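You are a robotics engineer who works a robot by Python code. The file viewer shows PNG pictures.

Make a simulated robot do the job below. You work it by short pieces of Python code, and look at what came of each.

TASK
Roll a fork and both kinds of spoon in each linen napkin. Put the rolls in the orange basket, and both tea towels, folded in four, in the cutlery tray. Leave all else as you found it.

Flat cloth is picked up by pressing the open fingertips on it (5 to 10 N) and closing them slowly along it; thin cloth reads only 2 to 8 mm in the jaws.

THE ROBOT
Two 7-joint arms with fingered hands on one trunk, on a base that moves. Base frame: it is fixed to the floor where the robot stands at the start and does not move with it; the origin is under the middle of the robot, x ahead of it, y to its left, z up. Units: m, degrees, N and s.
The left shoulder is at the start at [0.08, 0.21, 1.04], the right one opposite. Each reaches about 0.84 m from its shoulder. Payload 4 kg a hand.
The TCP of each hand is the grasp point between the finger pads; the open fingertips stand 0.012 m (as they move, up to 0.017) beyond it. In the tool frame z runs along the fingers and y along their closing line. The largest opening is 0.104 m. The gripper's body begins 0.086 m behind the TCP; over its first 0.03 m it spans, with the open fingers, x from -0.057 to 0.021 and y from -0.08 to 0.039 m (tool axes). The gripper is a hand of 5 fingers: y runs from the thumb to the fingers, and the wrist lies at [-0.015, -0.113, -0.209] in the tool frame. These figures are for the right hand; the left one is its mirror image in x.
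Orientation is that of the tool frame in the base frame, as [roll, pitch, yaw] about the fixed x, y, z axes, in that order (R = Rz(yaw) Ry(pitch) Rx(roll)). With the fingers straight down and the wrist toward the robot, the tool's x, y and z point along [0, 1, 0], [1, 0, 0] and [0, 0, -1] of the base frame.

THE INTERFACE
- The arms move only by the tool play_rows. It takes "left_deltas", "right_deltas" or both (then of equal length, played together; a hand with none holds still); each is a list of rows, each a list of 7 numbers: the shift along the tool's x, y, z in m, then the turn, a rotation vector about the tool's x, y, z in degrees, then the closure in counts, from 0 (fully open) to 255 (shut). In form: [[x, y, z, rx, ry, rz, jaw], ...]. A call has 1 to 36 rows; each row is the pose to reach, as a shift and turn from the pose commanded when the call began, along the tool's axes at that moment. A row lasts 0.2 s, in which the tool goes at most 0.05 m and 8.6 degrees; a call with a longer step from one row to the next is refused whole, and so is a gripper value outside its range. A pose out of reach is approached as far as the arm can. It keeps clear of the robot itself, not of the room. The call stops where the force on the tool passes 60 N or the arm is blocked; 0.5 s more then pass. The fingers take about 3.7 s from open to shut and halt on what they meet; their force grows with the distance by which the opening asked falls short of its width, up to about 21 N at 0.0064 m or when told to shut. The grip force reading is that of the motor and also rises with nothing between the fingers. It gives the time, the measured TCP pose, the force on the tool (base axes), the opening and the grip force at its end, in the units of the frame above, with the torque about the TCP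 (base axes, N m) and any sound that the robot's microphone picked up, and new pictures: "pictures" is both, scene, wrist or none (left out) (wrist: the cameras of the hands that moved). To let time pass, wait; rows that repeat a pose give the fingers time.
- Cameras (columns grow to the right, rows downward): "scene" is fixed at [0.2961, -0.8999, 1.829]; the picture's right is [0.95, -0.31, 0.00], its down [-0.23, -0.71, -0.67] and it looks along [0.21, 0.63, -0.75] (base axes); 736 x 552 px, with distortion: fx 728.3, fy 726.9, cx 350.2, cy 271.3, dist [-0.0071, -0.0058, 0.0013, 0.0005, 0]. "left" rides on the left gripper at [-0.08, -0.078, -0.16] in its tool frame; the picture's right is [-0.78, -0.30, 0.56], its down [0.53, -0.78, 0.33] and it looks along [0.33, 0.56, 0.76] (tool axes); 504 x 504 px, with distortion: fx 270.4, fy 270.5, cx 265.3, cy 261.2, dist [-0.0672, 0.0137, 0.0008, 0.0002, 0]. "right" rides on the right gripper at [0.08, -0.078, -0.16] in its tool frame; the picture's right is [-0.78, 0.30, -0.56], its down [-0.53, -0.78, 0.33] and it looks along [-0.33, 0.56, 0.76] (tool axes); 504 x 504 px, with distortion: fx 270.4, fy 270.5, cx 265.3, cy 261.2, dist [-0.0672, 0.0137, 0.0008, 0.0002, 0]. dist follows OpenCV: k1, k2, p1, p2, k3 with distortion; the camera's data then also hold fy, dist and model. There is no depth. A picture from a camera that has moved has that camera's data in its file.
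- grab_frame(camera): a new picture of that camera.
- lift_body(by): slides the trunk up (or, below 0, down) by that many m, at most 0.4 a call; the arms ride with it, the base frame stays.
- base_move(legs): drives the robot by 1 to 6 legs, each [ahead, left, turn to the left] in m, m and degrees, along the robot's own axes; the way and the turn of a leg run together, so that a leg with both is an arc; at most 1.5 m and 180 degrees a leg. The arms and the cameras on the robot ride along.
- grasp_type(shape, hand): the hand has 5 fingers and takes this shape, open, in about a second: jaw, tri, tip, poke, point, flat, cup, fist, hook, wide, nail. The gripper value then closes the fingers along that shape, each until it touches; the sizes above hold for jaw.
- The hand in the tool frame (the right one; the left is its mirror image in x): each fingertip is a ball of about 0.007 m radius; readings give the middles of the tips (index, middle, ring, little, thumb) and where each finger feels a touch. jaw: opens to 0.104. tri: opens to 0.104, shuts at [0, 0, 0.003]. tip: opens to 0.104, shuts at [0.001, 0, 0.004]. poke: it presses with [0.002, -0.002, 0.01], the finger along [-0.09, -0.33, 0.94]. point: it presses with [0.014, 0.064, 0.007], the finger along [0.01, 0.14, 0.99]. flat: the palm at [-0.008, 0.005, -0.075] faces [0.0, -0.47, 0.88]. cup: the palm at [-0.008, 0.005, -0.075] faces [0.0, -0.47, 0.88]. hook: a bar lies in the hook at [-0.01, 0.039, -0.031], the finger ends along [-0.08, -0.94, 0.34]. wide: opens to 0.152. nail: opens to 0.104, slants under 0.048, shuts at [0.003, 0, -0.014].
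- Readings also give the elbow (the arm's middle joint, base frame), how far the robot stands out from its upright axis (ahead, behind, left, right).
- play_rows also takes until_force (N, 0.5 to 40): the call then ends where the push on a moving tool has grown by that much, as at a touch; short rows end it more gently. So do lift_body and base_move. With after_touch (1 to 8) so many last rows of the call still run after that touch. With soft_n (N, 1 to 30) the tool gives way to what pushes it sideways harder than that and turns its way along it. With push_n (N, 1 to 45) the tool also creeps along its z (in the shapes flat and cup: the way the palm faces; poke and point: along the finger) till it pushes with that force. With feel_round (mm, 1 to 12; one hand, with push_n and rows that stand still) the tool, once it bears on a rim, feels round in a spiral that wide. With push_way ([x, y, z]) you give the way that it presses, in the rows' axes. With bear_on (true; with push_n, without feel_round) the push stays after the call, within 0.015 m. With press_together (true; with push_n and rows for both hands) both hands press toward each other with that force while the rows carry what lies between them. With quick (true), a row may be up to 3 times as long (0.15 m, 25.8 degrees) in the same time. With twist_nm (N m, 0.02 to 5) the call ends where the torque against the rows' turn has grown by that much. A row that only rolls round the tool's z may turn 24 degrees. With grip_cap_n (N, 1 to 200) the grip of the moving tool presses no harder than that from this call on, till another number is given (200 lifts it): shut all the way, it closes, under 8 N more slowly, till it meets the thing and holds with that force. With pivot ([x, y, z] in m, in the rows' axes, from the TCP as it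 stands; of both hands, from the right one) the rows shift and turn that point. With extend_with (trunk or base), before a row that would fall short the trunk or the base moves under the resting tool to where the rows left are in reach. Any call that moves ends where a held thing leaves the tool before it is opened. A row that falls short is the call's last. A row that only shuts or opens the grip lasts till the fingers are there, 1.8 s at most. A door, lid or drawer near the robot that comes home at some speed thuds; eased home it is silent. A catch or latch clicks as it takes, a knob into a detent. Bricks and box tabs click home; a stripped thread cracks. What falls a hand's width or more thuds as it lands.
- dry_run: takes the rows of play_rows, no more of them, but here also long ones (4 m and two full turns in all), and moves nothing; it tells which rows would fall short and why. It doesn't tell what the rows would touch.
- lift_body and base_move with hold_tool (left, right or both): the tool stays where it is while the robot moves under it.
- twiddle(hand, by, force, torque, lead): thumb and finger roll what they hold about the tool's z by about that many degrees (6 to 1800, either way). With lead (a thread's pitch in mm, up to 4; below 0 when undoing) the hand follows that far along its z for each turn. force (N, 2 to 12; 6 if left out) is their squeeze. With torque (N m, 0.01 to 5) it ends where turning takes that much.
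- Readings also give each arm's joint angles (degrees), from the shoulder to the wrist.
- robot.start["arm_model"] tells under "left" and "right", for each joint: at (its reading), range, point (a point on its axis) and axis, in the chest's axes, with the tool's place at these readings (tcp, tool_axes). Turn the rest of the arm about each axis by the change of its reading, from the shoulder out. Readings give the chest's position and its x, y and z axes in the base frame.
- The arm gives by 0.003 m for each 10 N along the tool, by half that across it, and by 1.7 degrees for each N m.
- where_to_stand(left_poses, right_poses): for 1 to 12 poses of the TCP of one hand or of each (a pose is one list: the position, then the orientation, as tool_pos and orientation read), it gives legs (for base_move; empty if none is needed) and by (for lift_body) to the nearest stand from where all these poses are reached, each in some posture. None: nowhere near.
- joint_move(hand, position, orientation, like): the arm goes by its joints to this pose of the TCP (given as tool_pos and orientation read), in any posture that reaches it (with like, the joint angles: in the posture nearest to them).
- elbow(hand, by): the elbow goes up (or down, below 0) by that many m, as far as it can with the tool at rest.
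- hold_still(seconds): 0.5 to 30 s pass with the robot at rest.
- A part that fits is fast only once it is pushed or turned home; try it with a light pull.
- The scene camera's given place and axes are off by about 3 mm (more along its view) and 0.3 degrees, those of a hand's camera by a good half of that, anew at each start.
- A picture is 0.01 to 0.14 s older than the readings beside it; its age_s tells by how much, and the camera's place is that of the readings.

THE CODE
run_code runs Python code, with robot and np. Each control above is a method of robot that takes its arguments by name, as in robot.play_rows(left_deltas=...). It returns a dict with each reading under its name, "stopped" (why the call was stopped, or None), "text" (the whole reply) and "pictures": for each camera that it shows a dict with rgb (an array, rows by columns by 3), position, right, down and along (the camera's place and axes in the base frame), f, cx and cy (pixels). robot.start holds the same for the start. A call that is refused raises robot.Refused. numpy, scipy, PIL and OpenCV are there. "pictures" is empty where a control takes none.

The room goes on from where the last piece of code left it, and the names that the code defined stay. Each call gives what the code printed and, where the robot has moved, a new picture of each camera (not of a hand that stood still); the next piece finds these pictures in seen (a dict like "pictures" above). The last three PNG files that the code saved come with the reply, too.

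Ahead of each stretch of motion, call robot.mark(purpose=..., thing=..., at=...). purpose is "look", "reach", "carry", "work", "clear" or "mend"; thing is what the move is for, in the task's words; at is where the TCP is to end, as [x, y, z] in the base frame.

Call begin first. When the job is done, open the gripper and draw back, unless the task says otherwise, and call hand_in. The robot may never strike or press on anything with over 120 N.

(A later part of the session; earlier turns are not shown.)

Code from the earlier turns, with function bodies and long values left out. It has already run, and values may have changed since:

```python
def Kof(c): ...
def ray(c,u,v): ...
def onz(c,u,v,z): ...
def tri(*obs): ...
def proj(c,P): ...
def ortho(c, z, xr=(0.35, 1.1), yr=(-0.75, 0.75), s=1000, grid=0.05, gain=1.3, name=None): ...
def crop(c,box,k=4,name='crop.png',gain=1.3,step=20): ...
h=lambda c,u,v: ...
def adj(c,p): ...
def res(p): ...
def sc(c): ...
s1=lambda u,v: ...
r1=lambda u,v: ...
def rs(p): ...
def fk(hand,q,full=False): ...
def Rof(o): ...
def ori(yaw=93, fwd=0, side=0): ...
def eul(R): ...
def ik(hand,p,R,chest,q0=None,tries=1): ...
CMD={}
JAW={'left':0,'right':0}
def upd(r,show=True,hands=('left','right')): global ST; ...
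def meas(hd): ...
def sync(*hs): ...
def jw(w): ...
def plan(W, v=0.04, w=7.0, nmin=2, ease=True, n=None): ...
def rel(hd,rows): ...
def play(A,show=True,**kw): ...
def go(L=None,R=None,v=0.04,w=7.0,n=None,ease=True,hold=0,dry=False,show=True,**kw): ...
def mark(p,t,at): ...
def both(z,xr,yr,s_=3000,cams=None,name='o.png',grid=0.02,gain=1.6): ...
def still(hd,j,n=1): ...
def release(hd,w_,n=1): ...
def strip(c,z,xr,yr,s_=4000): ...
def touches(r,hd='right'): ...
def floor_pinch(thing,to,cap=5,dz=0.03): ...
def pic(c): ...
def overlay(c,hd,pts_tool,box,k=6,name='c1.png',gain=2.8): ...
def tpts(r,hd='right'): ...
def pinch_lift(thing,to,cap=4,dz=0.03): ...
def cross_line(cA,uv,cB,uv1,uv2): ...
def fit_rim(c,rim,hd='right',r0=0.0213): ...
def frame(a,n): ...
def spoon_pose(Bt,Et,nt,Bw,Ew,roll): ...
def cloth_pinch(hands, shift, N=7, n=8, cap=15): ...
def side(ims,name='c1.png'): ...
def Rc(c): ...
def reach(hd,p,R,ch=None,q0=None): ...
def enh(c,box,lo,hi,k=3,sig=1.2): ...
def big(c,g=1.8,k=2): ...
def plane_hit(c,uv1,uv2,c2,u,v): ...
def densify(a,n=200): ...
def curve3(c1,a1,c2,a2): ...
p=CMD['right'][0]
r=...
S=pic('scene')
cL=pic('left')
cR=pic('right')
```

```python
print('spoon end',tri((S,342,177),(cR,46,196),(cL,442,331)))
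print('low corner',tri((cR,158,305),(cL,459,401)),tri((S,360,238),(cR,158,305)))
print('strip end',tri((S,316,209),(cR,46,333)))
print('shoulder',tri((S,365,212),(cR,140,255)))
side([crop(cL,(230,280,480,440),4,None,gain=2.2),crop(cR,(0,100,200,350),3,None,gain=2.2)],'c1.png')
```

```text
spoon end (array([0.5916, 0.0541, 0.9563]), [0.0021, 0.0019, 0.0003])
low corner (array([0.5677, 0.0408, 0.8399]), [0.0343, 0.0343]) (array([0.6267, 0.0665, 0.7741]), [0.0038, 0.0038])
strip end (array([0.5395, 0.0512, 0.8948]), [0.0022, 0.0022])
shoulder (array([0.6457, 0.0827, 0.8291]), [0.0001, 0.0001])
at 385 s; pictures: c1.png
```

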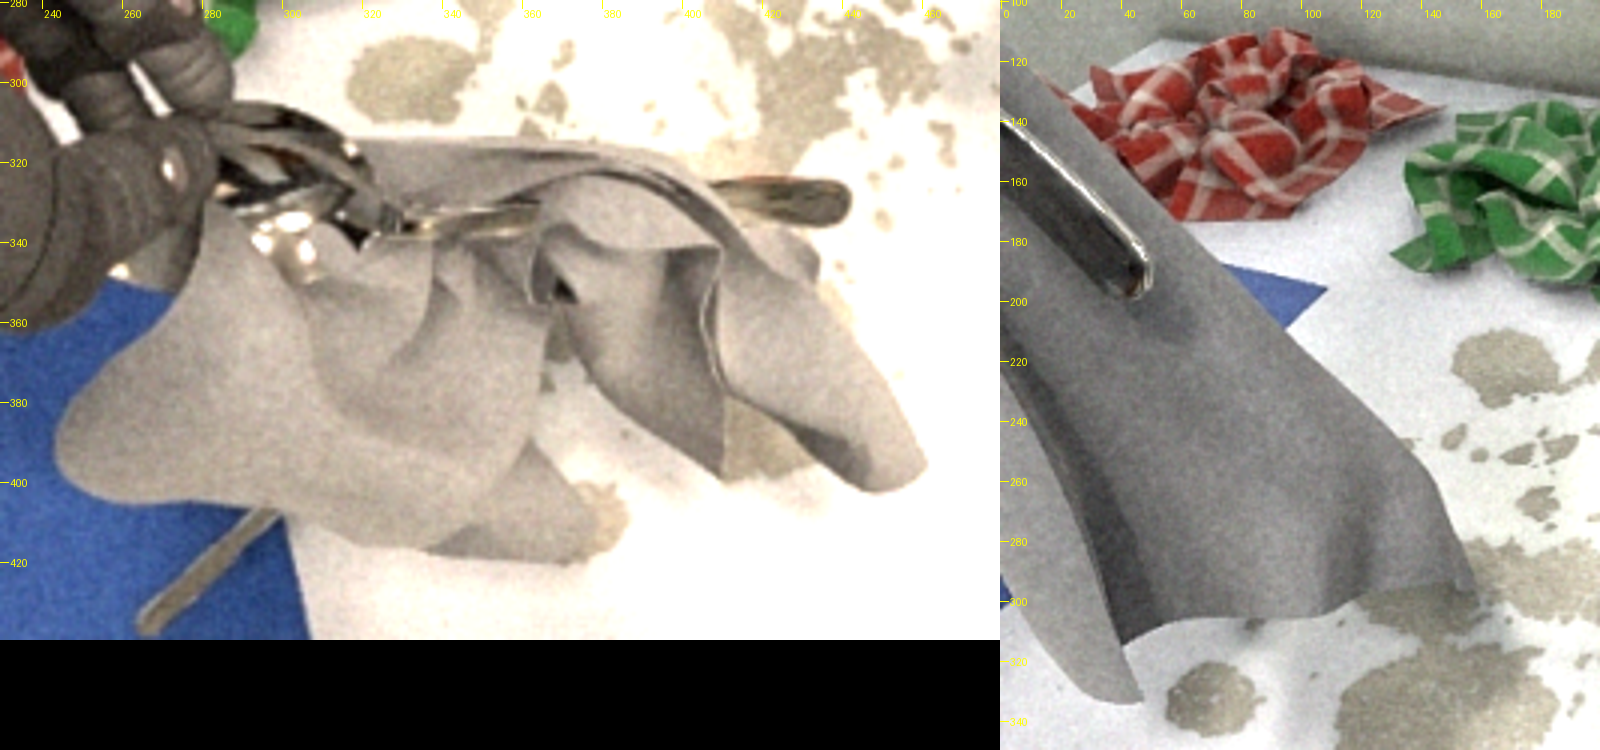

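```python
mark('mend','grey napkin',(0.592,0.095,0.875))
r=go(R=[((0.595,0.01,0.875),ori(92,0,52),jw(0.10)),((0.592,0.105,0.872),ori(92,0,55),jw(0.10))],v=0.03,show=False)
r=go(R=[((0.592,0.105,0.872),None,jw(0.04)),((0.592,0.09,0.875),None,255)],n=16,ease=False,hold=3,grip_cap_n=21)
print(r['right_fingertips'])
```

```text
t 393.3 stopped: None
  right [0.5928, 0.0891, 0.8741] [-180.0, -55.0, 91.9] F [0.1, -0.4, -1.1] w 0.0068 gf 20.9 q [49.1, 45.9, -87.7, 98.5, 52.1, -34.9, 60.7] el [0.286, -0.316, 0.93]
  > left_mean force: [0.64, 1.26, 0.36]
  > left_touch: [[-0.0083, 0.0028, 0.0041], [0.0052, 0.0002, 0.0028], -, -, [-0.0009, 0.0003, 0.0031]]
  > right_mean force: [0.03, -0.47, -1.09]
  > right joints allow a turn about the tool's z of: [150.0, -10.0]
  > stops so far: 1, the hardest at 63 N
[[0.0098, 0.0116, 0.0047], [-0.009, 0.007, 0.0024], [-0.0247, -0.0043, -0.0659], [-0.0366, -0.0046, -0.0692], [0.0017, 0.001, -0.0009]]
at 393 s; pictures: scene, right
```

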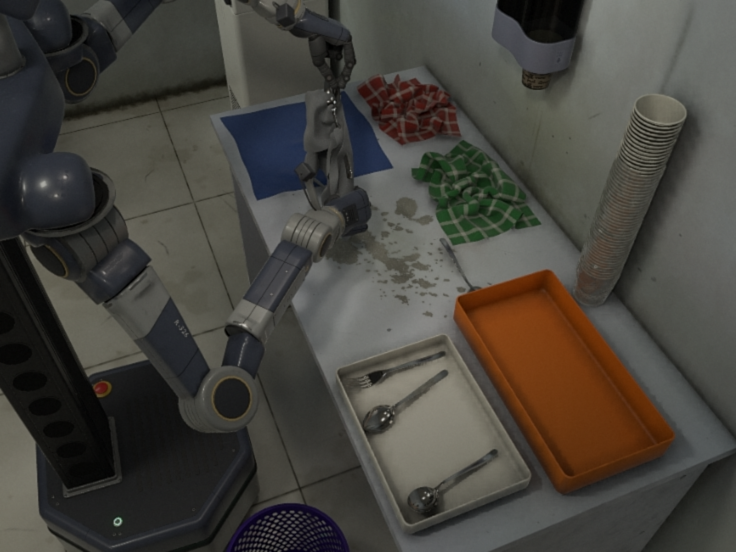

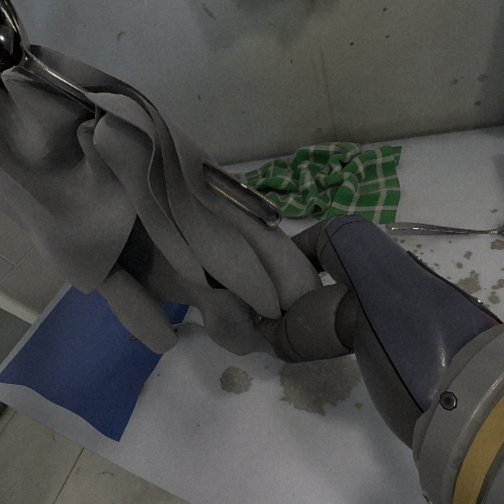

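```python
mark('mend','grey napkin',(0.58,0.02,0.815))
r=go(R=[((0.58,0.02,0.815),ori(92,0,50),255)],v=0.006,until_force=14)
print(r['left_contact_force'],r['left_tool_pos'])
cL=pic('left')
crop(cL,(230,250,504,440),4,'c1.png',gain=2.2)
```

```text
t 398.2 stopped: stopped in row 18 (right hand): the force on the tool changed by as much as was asked; the commanded pose now lies on the row's line, as far along as the tool got
  right [0.5812, 0.0253, 0.8221] [179.4, -50.3, 92.8] F [1.7, 3.7, 5.9] w 0.0042 gf 20.7 q [62.7, 47.8, -99.1, 97.0, 62.8, -29.6, 44.6] el [0.246, -0.349, 0.941]
  > left_touch: [[-0.0081, 0.0018, 0.0039], [0.0053, 0.0013, 0.0033], -, -, [-0.0012, -0.0011, 0.0021]]
  > right joints allow a turn about the tool's z of: [160.0, 0.0]
  > stops so far: 1, the hardest at 63 N
  > stopped in row 18 (right hand): the force on the tool changed by as much as was asked; the commanded pose now lies on the row's line, as far along as the tool got
[-0.6, -2.5, -6.2] [0.6183, 0.1656, 1.0709]
at 398 s; pictures: scene, right, left, c1.png
```

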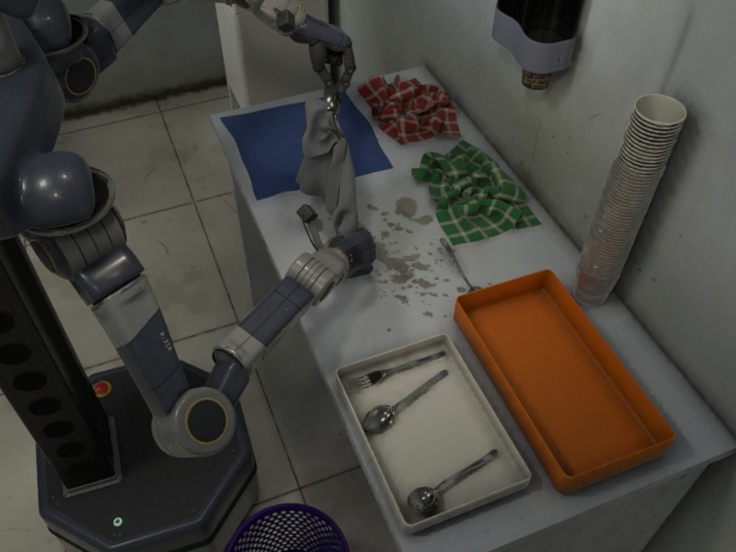

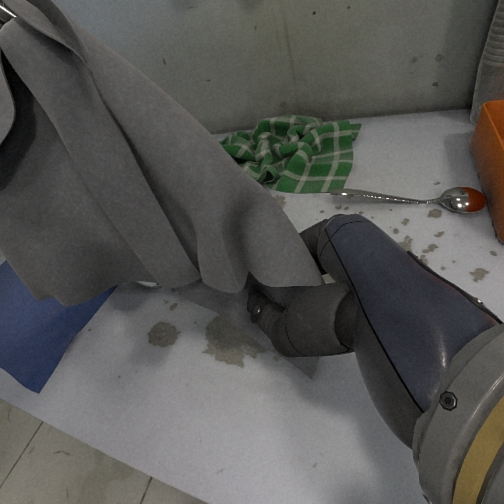

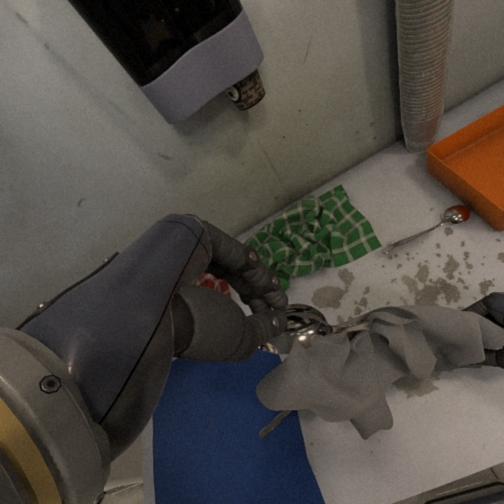

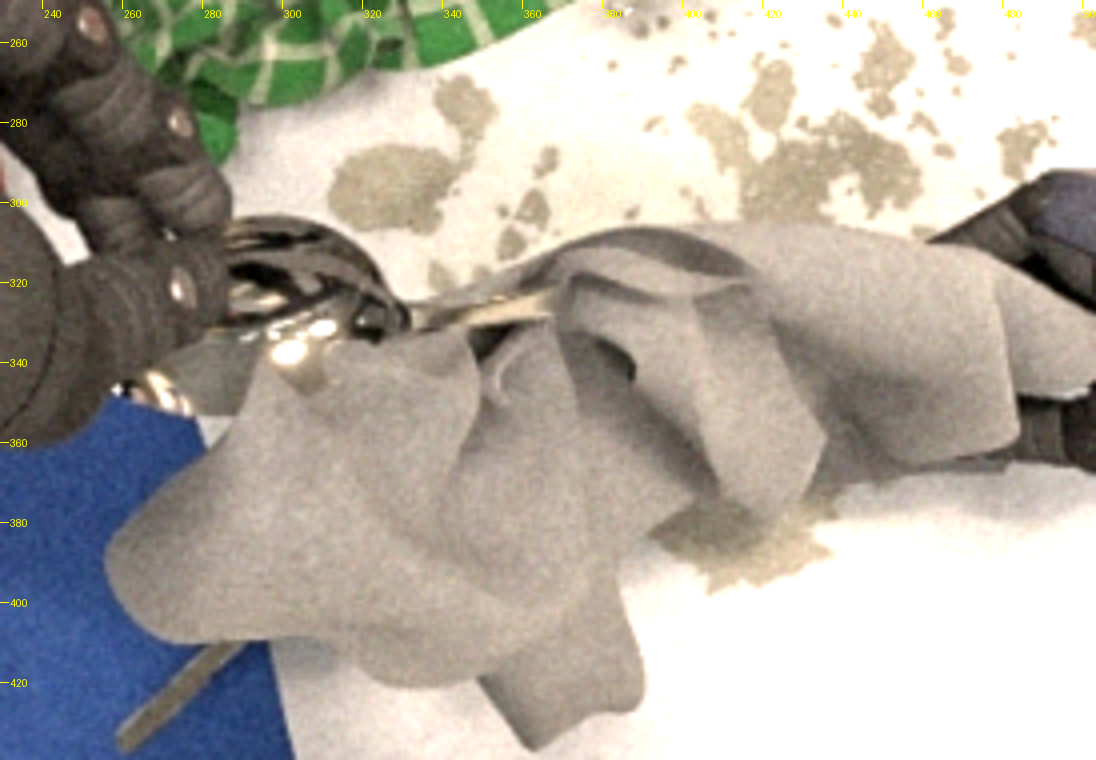

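```python
mark('mend','oval spoon',(0.628,0.20,1.13))
r=go(L=[((0.628,0.20,1.13),None,255)],v=0.004,until_force=14)
print(r['right_contact_force'],r['right_tool_pos'],r['right_grip_width'])
cL=pic('left')
crop(cL,(230,250,504,440),4,'c1.png',gain=2.2)
```

```text
t 402.0 stopped: None
  left [0.6268, 0.1968, 1.1244] [176.3, 10.1, 91.3] F [0.3, -0.3, 0.0] w 0.0 gf 20.7 q [41.2, 102.7, -63.1, 93.2, 75.7, -85.3, 57.8] el [0.369, 0.487, 1.198]
  > left joints allow a turn about the tool's z of: [130.0, 0.0]
  > stops so far: 1, the hardest at 63 N
[0.9, 0.2, -0.5] [0.5812, 0.0246, 0.8186] 0.0035
at 402 s; pictures: scene, right, left, c1.png
```

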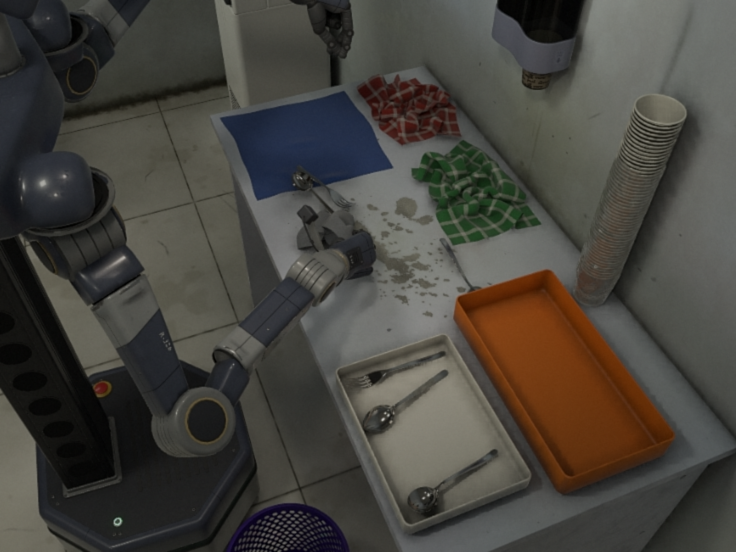

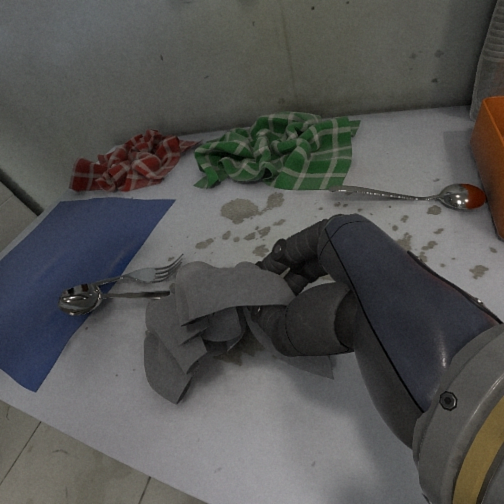

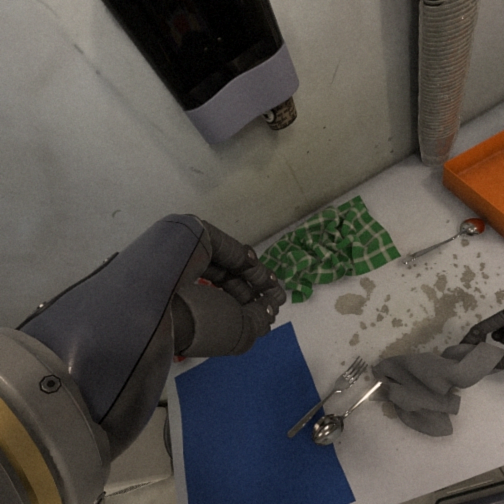

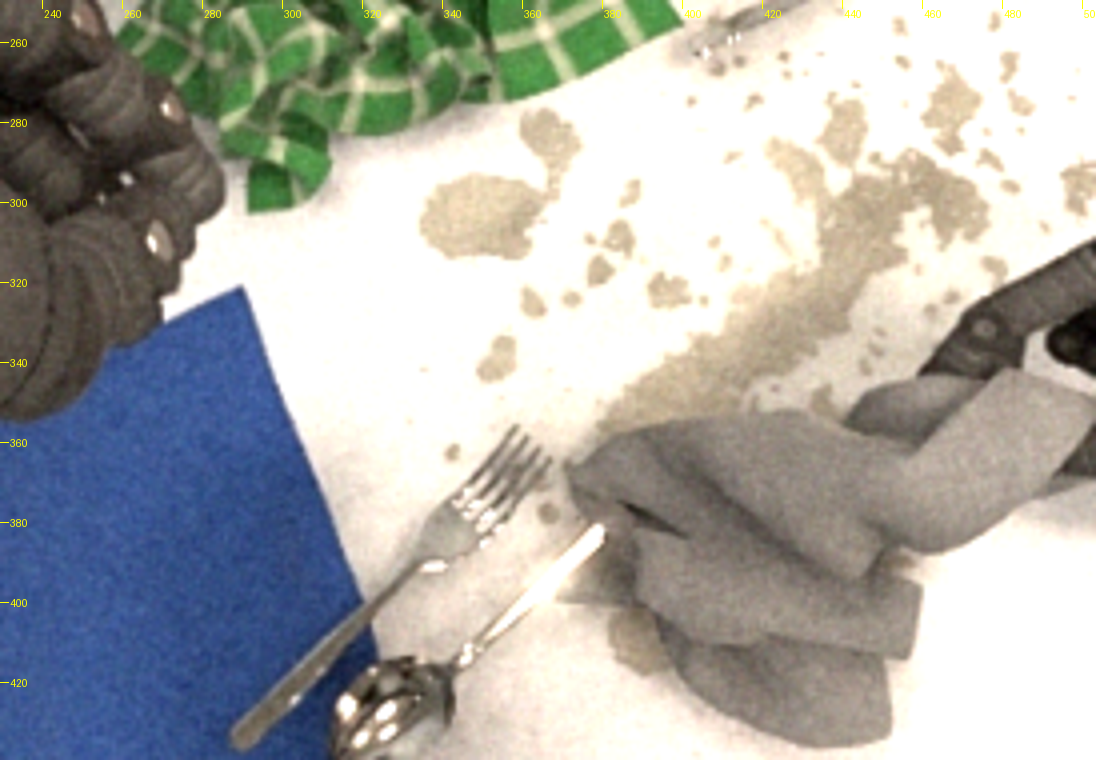

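```python
print([l for l in r['text'].split('\n') if 'sound' in l or 'heard' in l or 'thud' in l])
S=pic('scene');cL=pic('left');cR=pic('right')
both(0.76,(0.46,0.70),(0.0,0.38),2600,[cL,cR,S],'o.png',gain=1.8)
```

```text
[]
at 402 s; pictures: o.png
```

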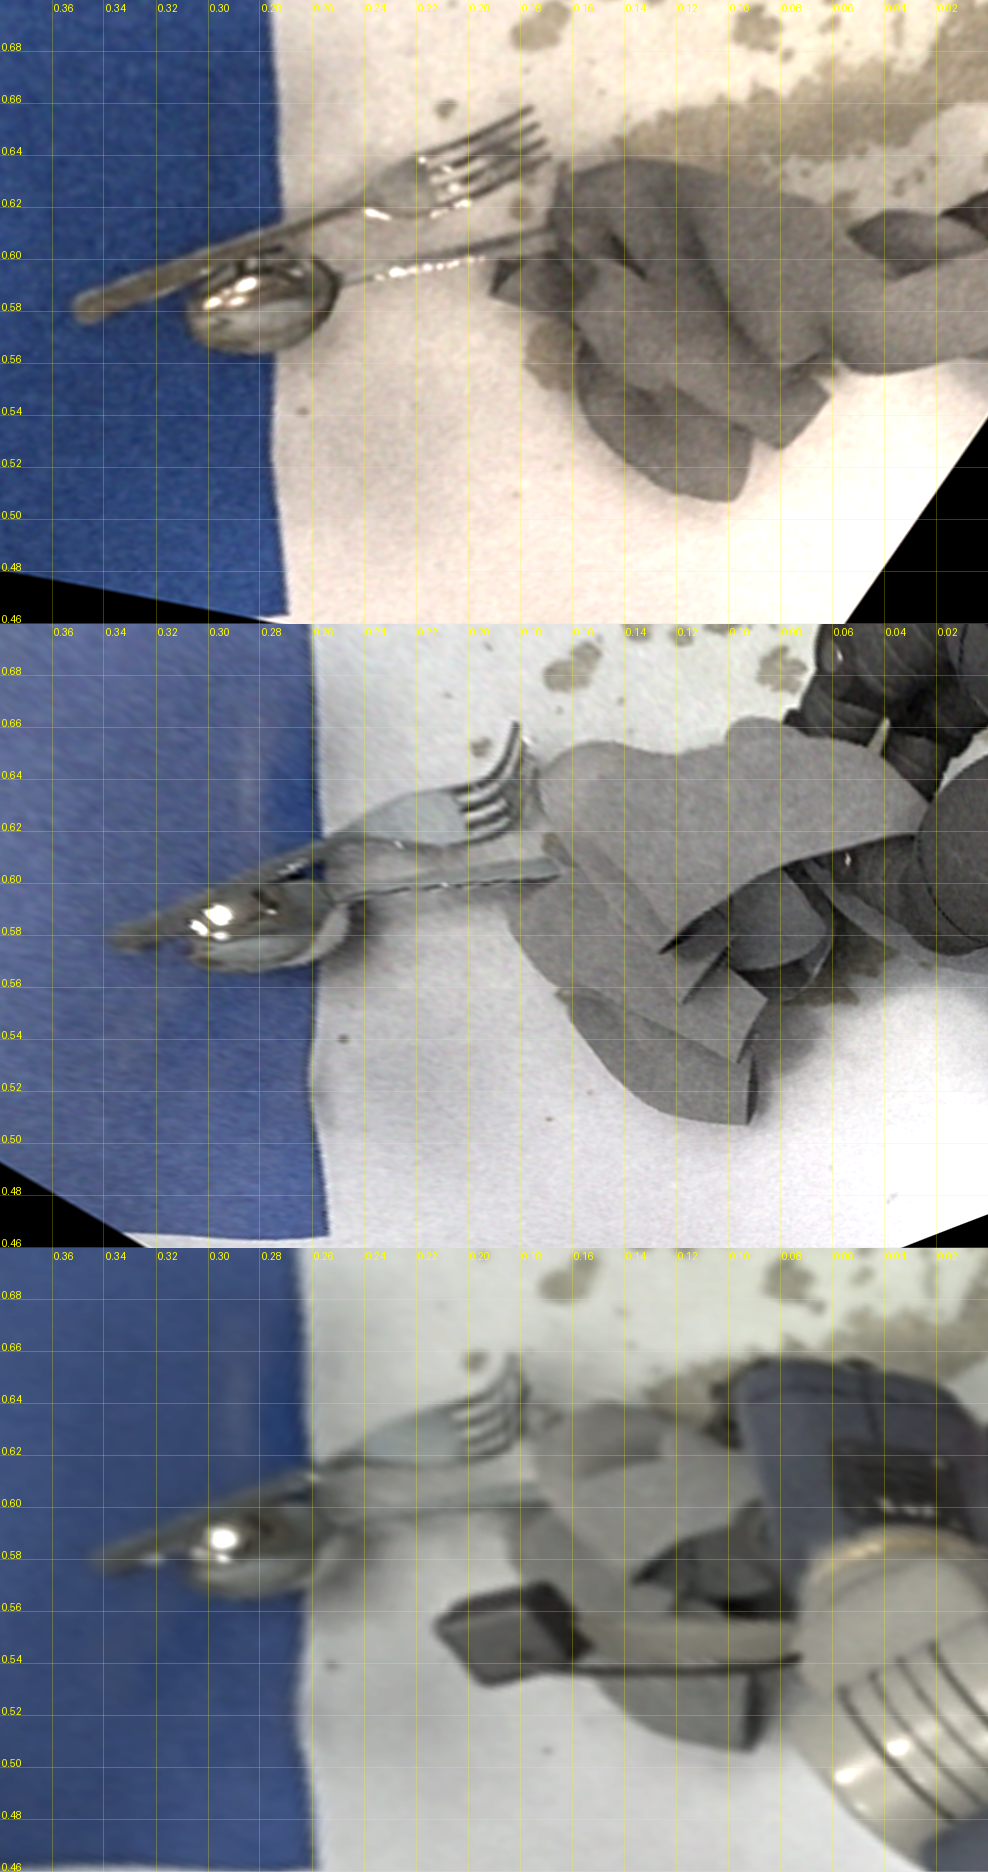

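```python
sync()
mark('mend','grey napkin',(0.61,-0.01,0.97))
r=go(R=[((0.60,-0.01,0.88),ori(92,2,38),255),((0.61,-0.01,0.97),ori(92,4,22),255)],L=[((0.61,0.26,1.0),ori(95,3,-12),jw(0.01)),((0.585,0.29,0.88),ori(100,2,-10),jw(0.02))],v=0.025)
S=pic('scene');cL=pic('left');cR=pic('right')
```

```text
t 405.5 stopped: None
  left [0.5848, 0.2903, 0.8796] [178.2, 9.9, 99.7] F [-0.3, -0.6, 1.4] w 0.0176 gf 0.1 q [65.1, 71.1, -91.1, 111.6, 43.5, -67.2, 63.2] el [0.26, 0.545, 1.044]
  right [0.611, -0.01, 0.9697] [176.0, -21.9, 93.5] F [-0.4, -0.5, -1.1] w 0.0035 gf 21.2 q [45.8, 78.2, -78.5, 106.4, 57.1, -65.3, 65.6] el [0.351, -0.364, 1.075]
  > left joints allow a turn about the tool's z of: [210.0, -120.0]
  > right joints allow a turn about the tool's z of: [140.0, -200.0]
  > stops so far: 1, the hardest at 63 N
at 406 s; pictures: scene, right, left
```

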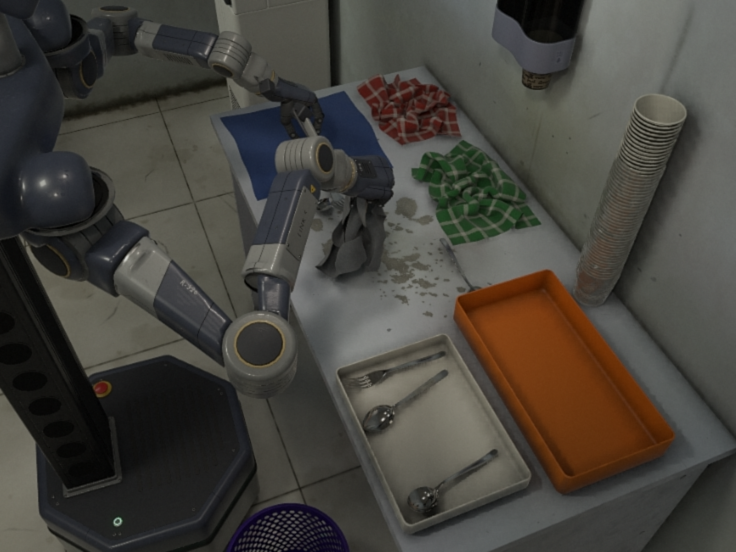

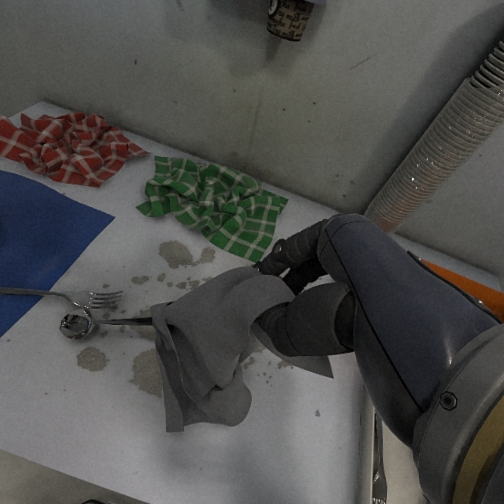

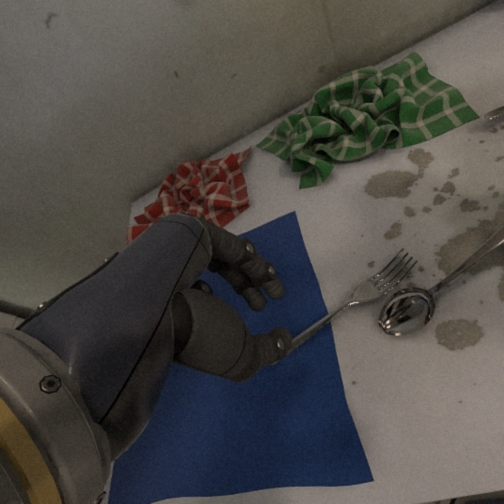

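```python
mark('mend','oval spoon',(0.597,0.20,0.81))
r=go(R=[((0.612,-0.045,0.86),ori(92,4,30),255)],L=[((0.597,0.21,0.825),ori(98,1,-8),255)],v=0.022,grip_cap_n=21)
S=pic('scene');cL=pic('left');cR=pic('right')
both(0.758,(0.52,0.70),(0.0,0.30),3200,[cL,cR],'o.png',gain=1.8)
```

```text
t 407.7 stopped: None
  left [0.5971, 0.21, 0.8243] [178.8, 8.1, 97.7] F [-0.1, -0.5, 0.6] w 0.0 gf 18.0 q [49.1, 64.6, -96.0, 104.7, 30.9, -69.3, 73.1] el [0.322, 0.498, 1.014]
  right [0.6119, -0.0455, 0.8597] [175.6, -29.9, 94.0] F [-0.3, -1.4, -0.2] w 0.0035 gf 21.4 q [59.7, 61.0, -91.7, 101.6, 52.5, -45.2, 52.3] el [0.276, -0.377, 0.996]
  > left joints allow a turn about the tool's z of: [40.0, -120.0]
  > right joints allow a turn about the tool's z of: [150.0, -20.0]
  > stops so far: 1, the hardest at 63 N
at 408 s; pictures: scene, right, left, o.png
```

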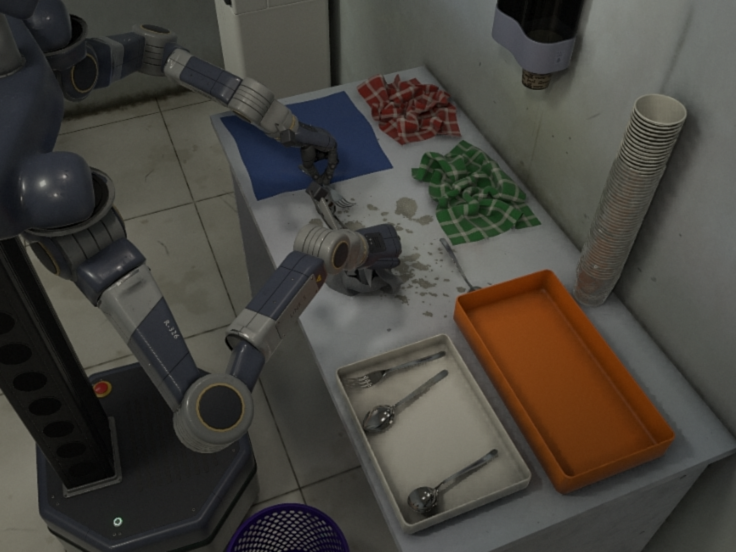

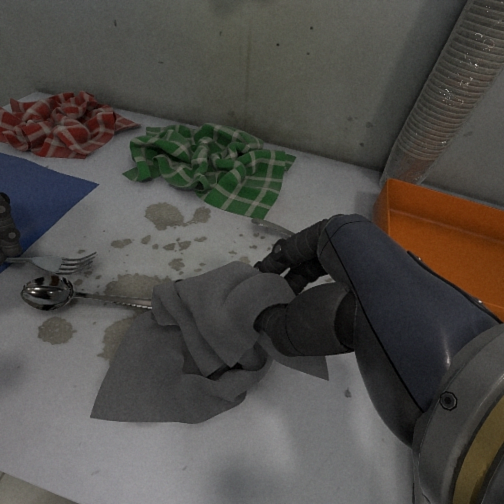

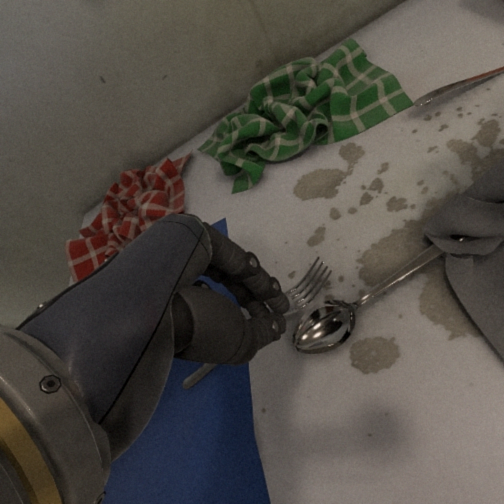

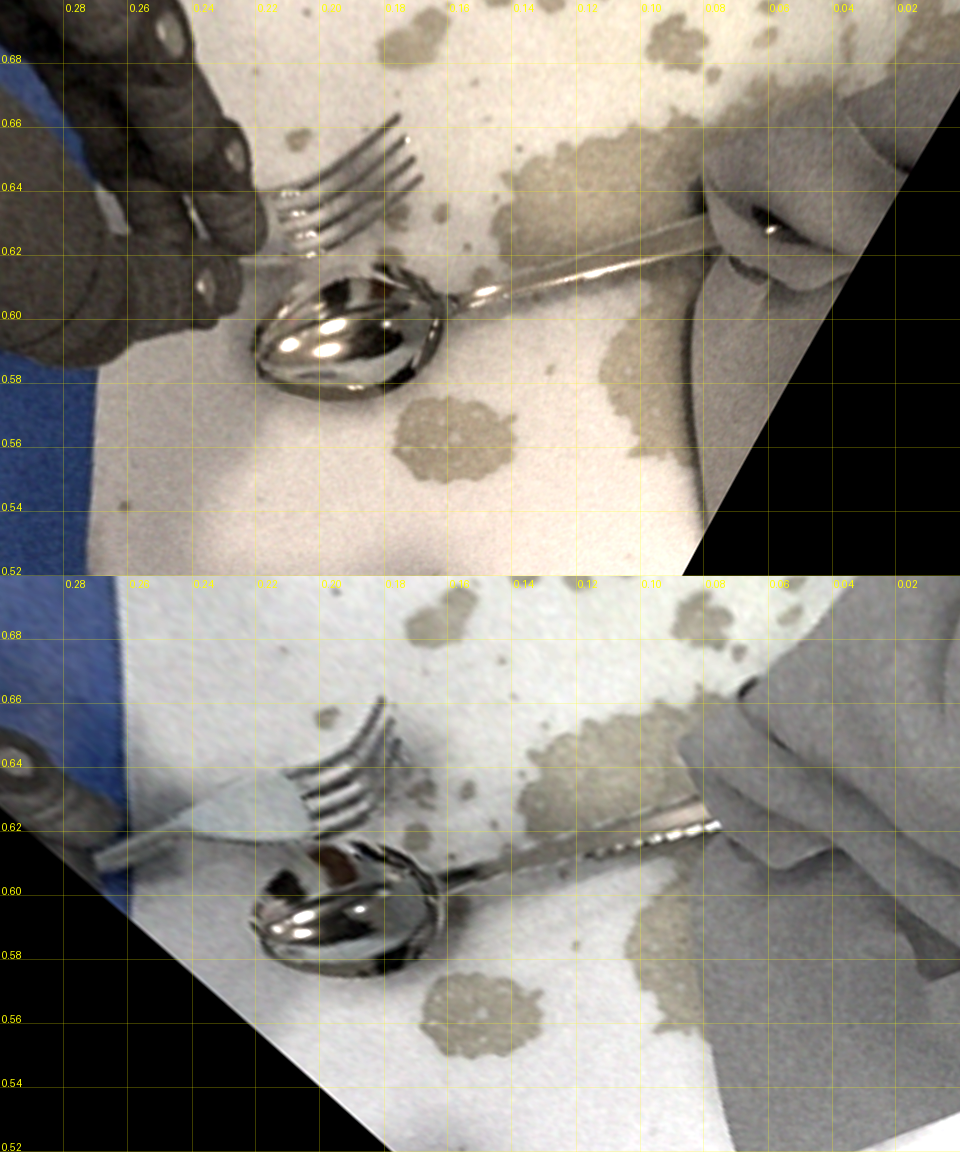

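```python
r=go(L=[((0.596,0.192,0.795),ori(103,1,-3),255),((0.596,0.191,0.776),ori(104,1,-2),255)],v=0.02,grip_cap_n=8,show=False)
r=play(still('left',255,7),push_n=16,bear_on=True)
```

```text
t 411.0 stopped: None
  left [0.5979, 0.1903, 0.7669] [178.2, 2.3, 103.9] F [-0.5, -0.1, 16.3] w 0.0 gf 7.7 q [38.7, 58.9, -100.0, 96.5, 19.4, -75.4, 83.5] el [0.349, 0.457, 0.988]
  > left_mean force: [-0.51, 0.31, 9.61]
  > left_touch: [[-0.0086, 0.0015, 0.0083], [0.0104, -0.0013, 0.0072], -, -, -]
  > right_mean force: [-0.51, -1.29, -0.29]
  > left joints allow a turn about the tool's z of: [50.0, -120.0]
  > stops so far: 1, the hardest at 63 N
at 411 s; pictures: scene, left
```

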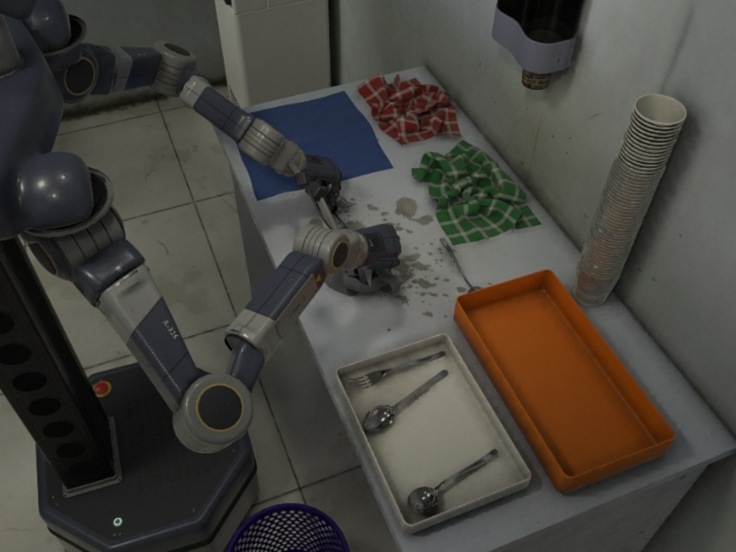

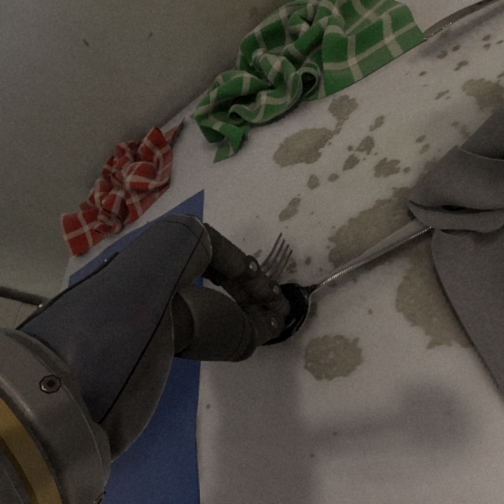

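```python
mark('mend','grey napkin',(0.655,-0.20,0.85))
r=go(R=[((0.64,-0.11,0.85),None,255),((0.66,-0.20,0.85),ori(92,4,28),255)],v=0.006,grip_cap_n=21,until_force=15)
print(r['left_contact_force'],r['left_tool_pos'])
```

```text
t 418.1 stopped: None
  right [0.6594, -0.1999, 0.8498] [175.7, -28.3, 94.1] F [-0.3, 1.7, -1.7] w 0.0035 gf 20.9 q [67.1, 65.8, -86.6, 80.3, 86.8, -44.2, 10.3] el [0.249, -0.4, 1.016]
  > left_touch: [[-0.0105, 0.0007, 0.0067], -, -, -, -]
  > right joints allow a turn about the tool's z of: [150.0, -90.0]
  > stops so far: 1, the hardest at 63 N
[-1.4, -0.5, 16.1] [0.598, 0.1899, 0.7669]
at 418 s; pictures: scene, right
```

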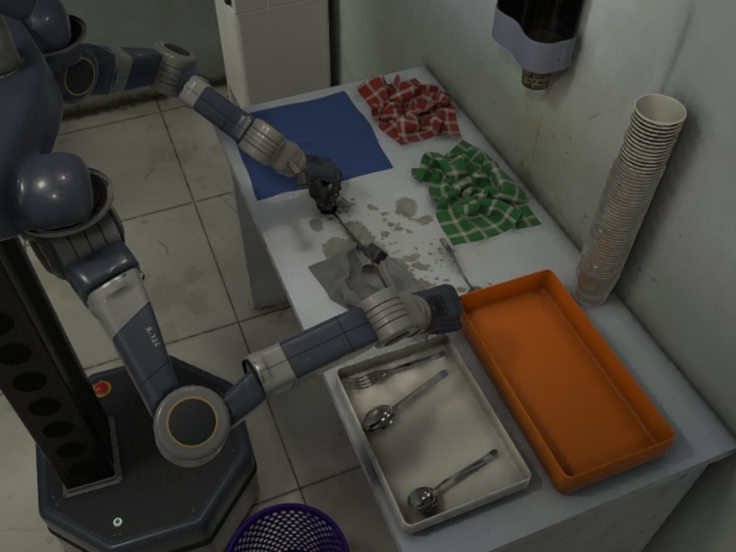

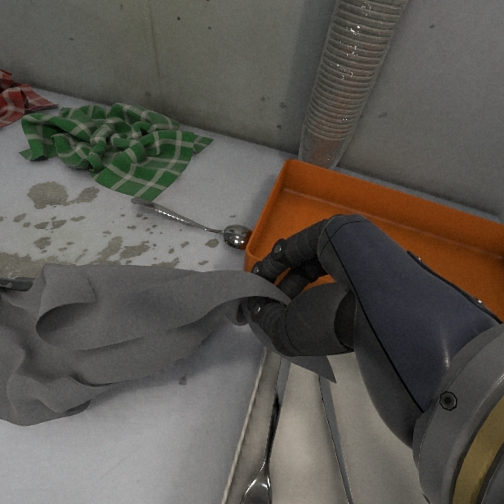

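```python
S=pic('scene');cL=pic('left');cR=pic('right')
side([crop(cL,(280,120,504,360),4,None,gain=2.2),crop(cR,(0,220,200,440),4,None,gain=2.2)],'c1.png')
```

```text
at 420 s; pictures: c1.png
```

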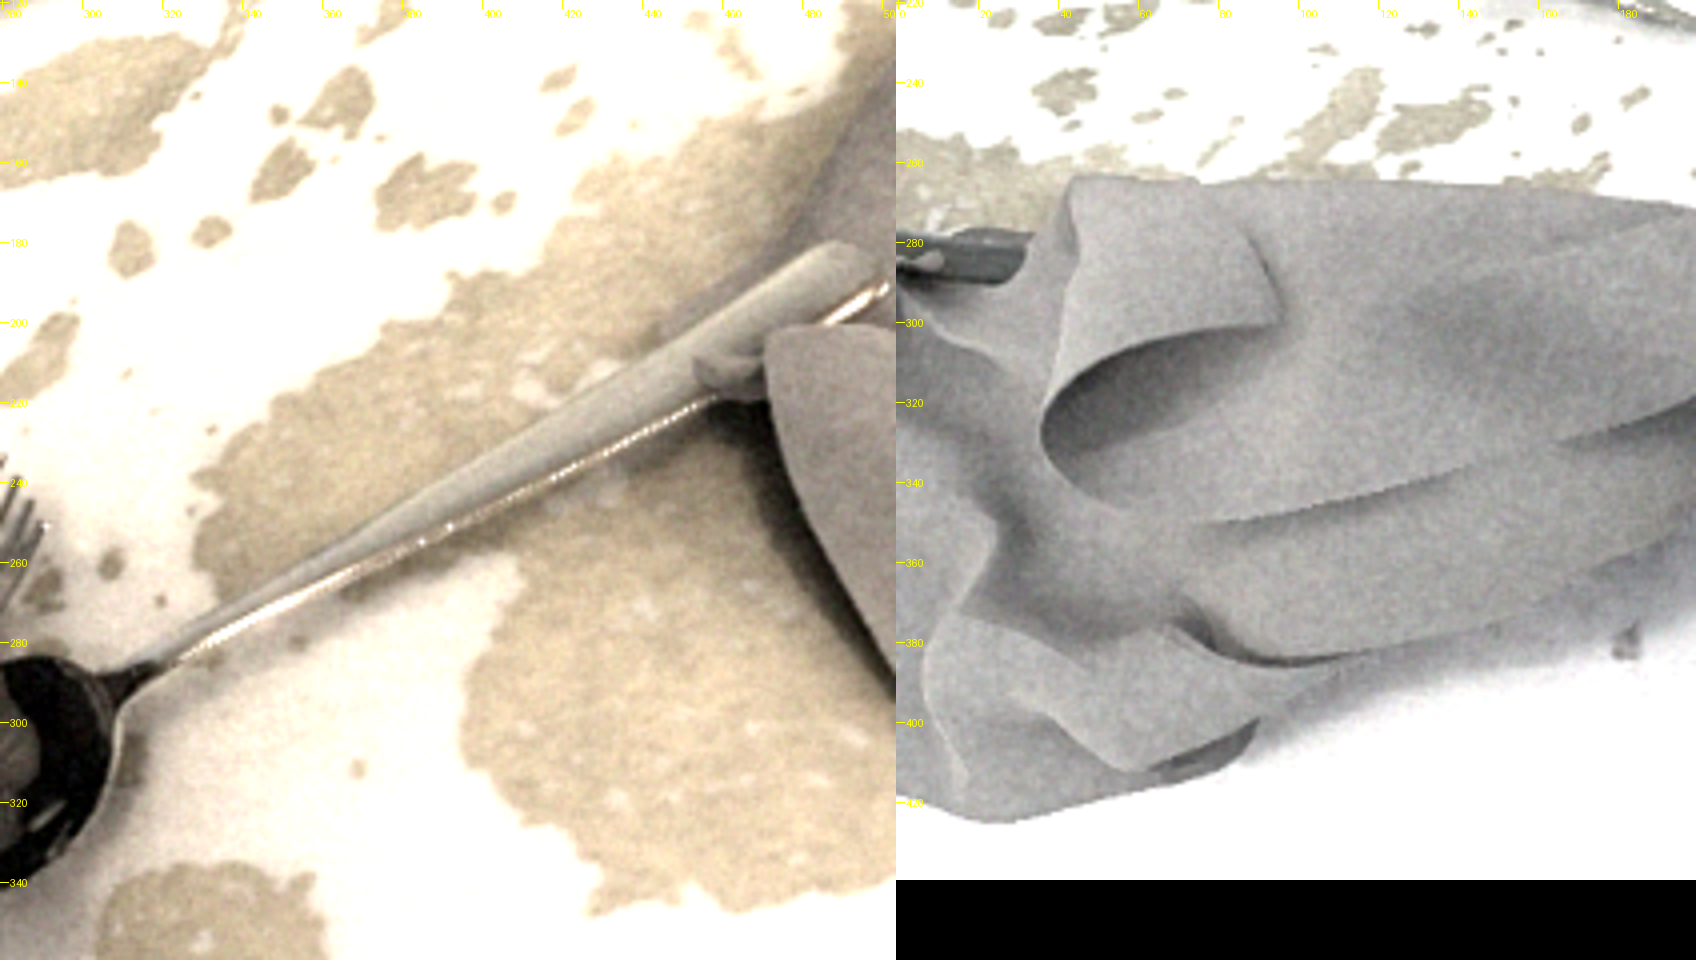

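```python
mark('mend','grey napkin',(0.66,-0.275,0.875))
r=go(R=[((0.66,-0.275,0.875),ori(92,4,22),255)],v=0.006,grip_cap_n=21,until_force=15)
print(r['left_contact_force'],r['left_tool_pos'])
S=pic('scene');cL=pic('left');cR=pic('right')
crop(cL,(280,120,504,360),3,'c1.png',gain=2.2)
```

```text
t 424.9 stopped: None
  right [0.6602, -0.2752, 0.8746] [176.1, -22.3, 93.5] F [0.0, -0.4, -1.1] w 0.0033 gf 21.0 q [69.9, 71.5, -83.7, 75.5, 91.5, -49.9, 1.9] el [0.24, -0.414, 1.043]
  > left_touch: [[-0.0094, 0.001, 0.0072], [0.0108, -0.0019, 0.0078], -, -, -]
  > right joints allow a turn about the tool's z of: [150.0, -80.0]
  > stops so far: 1, the hardest at 63 N
[-0.8, -0.9, 15.5] [0.598, 0.1895, 0.7668]
at 425 s; pictures: scene, right, c1.png
```

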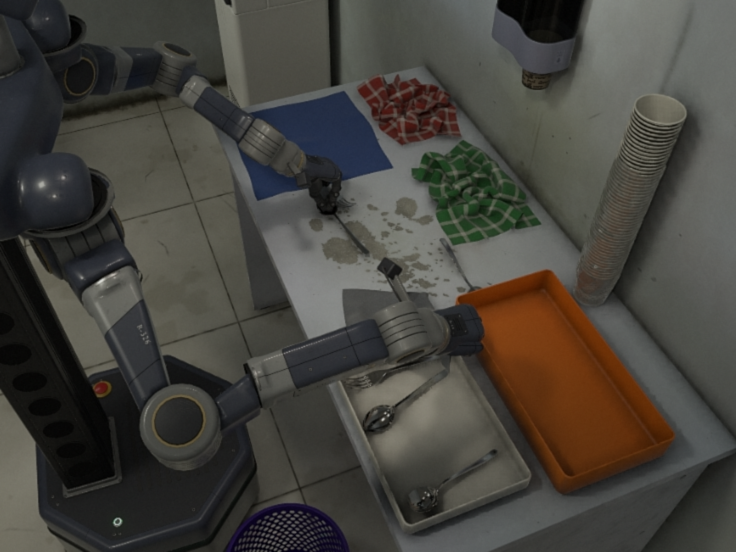

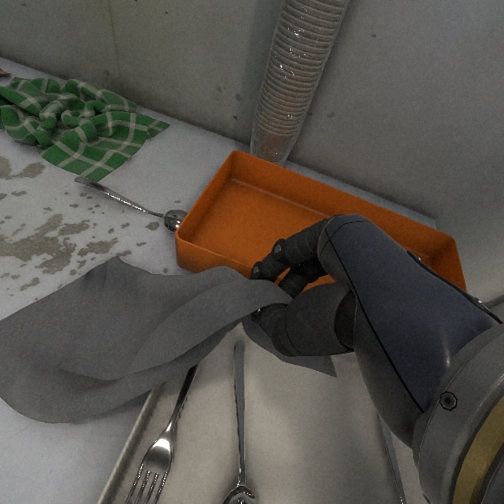

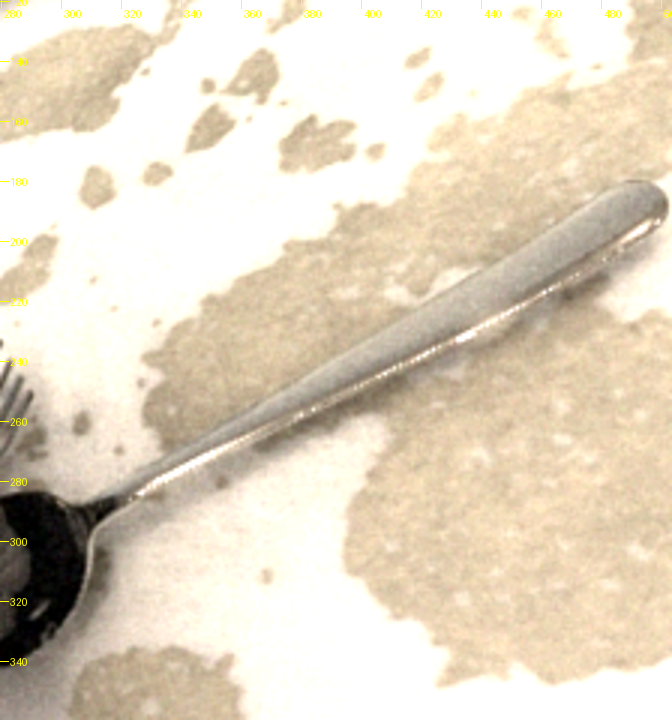

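```python
sync('left')
mark('reach','fork',(0.617,0.25,0.80))
r=go(L=[((0.598,0.191,0.79),None,jw(0.008)),((0.617,0.25,0.815),ori(112,0,4),jw(0.022))],v=0.02)
S=pic('scene');cL=pic('left')
both(0.759,(0.54,0.68),(0.02,0.37),3000,[cL,S],'o.png',gain=1.9)
```

```text
t 426.9 stopped: None
  left [0.6162, 0.2513, 0.8079] [-179.3, -4.5, 112.0] F [-0.1, -0.6, 1.0] w 0.022 gf 0.1 q [39.2, 65.3, -93.0, 94.4, 28.6, -85.7, 78.2] el [0.358, 0.467, 1.016]
  > left joints allow a turn about the tool's z of: [210.0, -120.0]
  > stops so far: 1, the hardest at 63 N
at 427 s; pictures: scene, left, o.png
```

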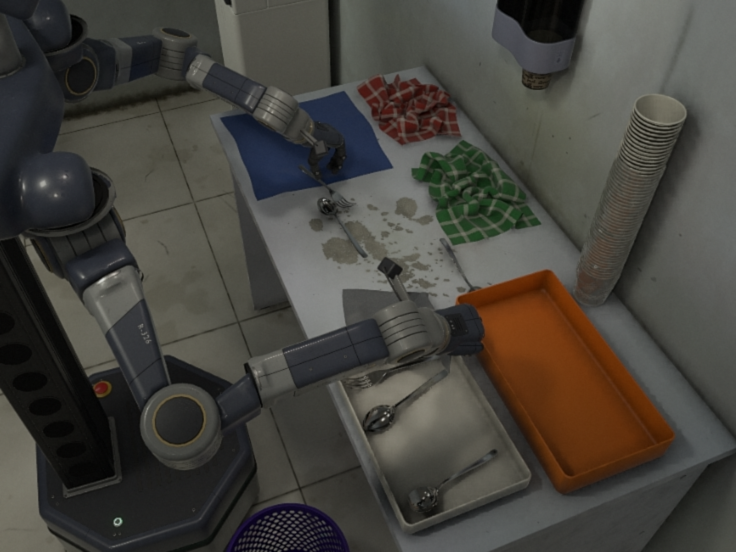

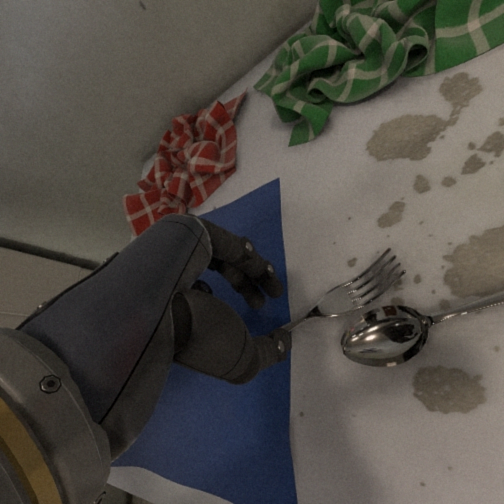

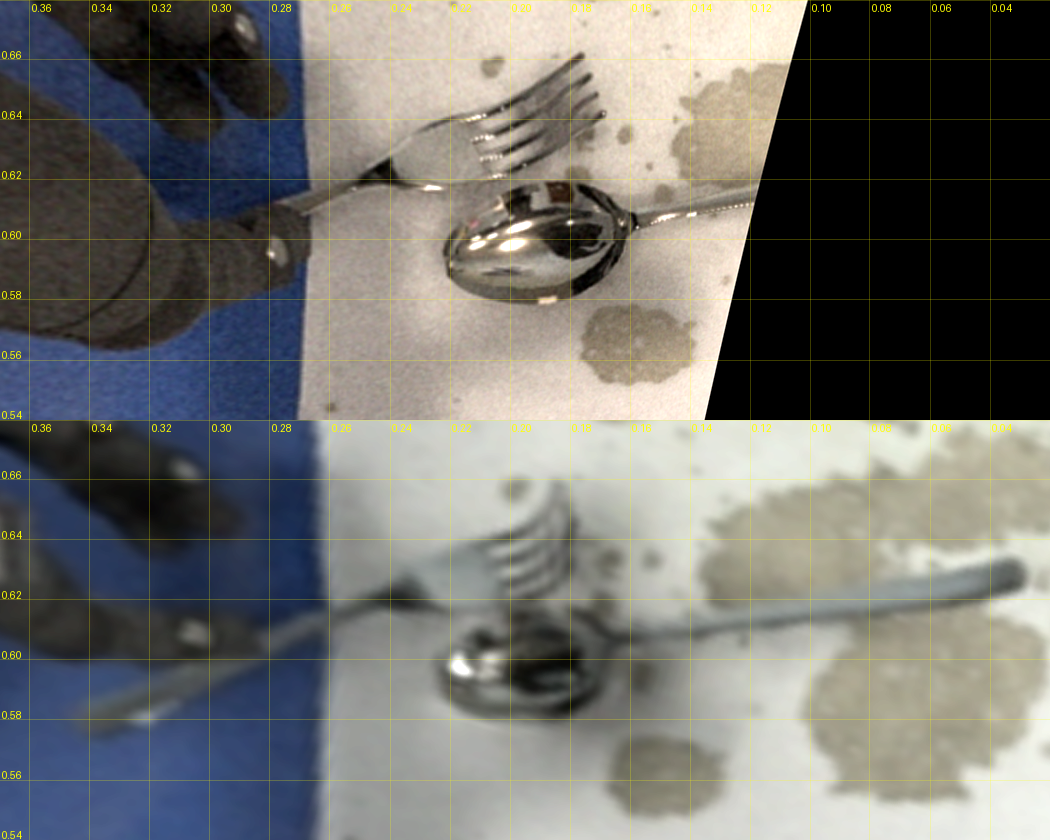

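```python
sync('left')
r=go(L=[((0.6175,0.2535,0.78),ori(112,0,4),jw(0.02)),((0.6175,0.2535,0.7645),ori(112,0,4),jw(0.019))],v=0.015,show=False)
r=play(still('left',JAW['left'],3),push_n=3,show=False)
r=play(still('left',255,5),push_n=3,grip_cap_n=4)
print(r['left_fingertips'])
if r['left_grip_width']>0.003:
    mark('carry','fork',(0.52,0.42,0.80))
    p=CMD['left'][0]
    r=go(L=[(p+[0,0,0.03],None,255)],v=0.008,ease=False);sync('left')
```

```text
t 431.3 stopped: None
  left [0.6176, 0.2529, 0.7626] [179.8, -3.9, 112.1] F [-0.2, 0.2, 3.2] w 0.0029 gf 4.0 q [40.0, 60.7, -97.6, 90.6, 22.8, -79.6, 80.6] el [0.348, 0.464, 0.997]
  > left_mean force: [-0.17, 0.11, 2.83]
  > left_touch: [[-0.0107, 0.0034, 0.0062], [0.0085, 0.0026, 0.0037], -, -, [-0.0008, -0.005, 0.0025]]
  > right_mean force: [0.09, -0.2, -1.06]
  > left joints allow a turn about the tool's z of: [180.0, -140.0]
  > stops so far: 1, the hardest at 63 N
[[-0.0097, 0.0053, 0.0036], [0.0095, 0.0085, 0.0037], [0.0252, -0.0063, -0.0624], [0.0358, -0.0073, -0.0679], [-0.0006, -0.011, 0.0033]]
at 431 s; pictures: scene, left
```

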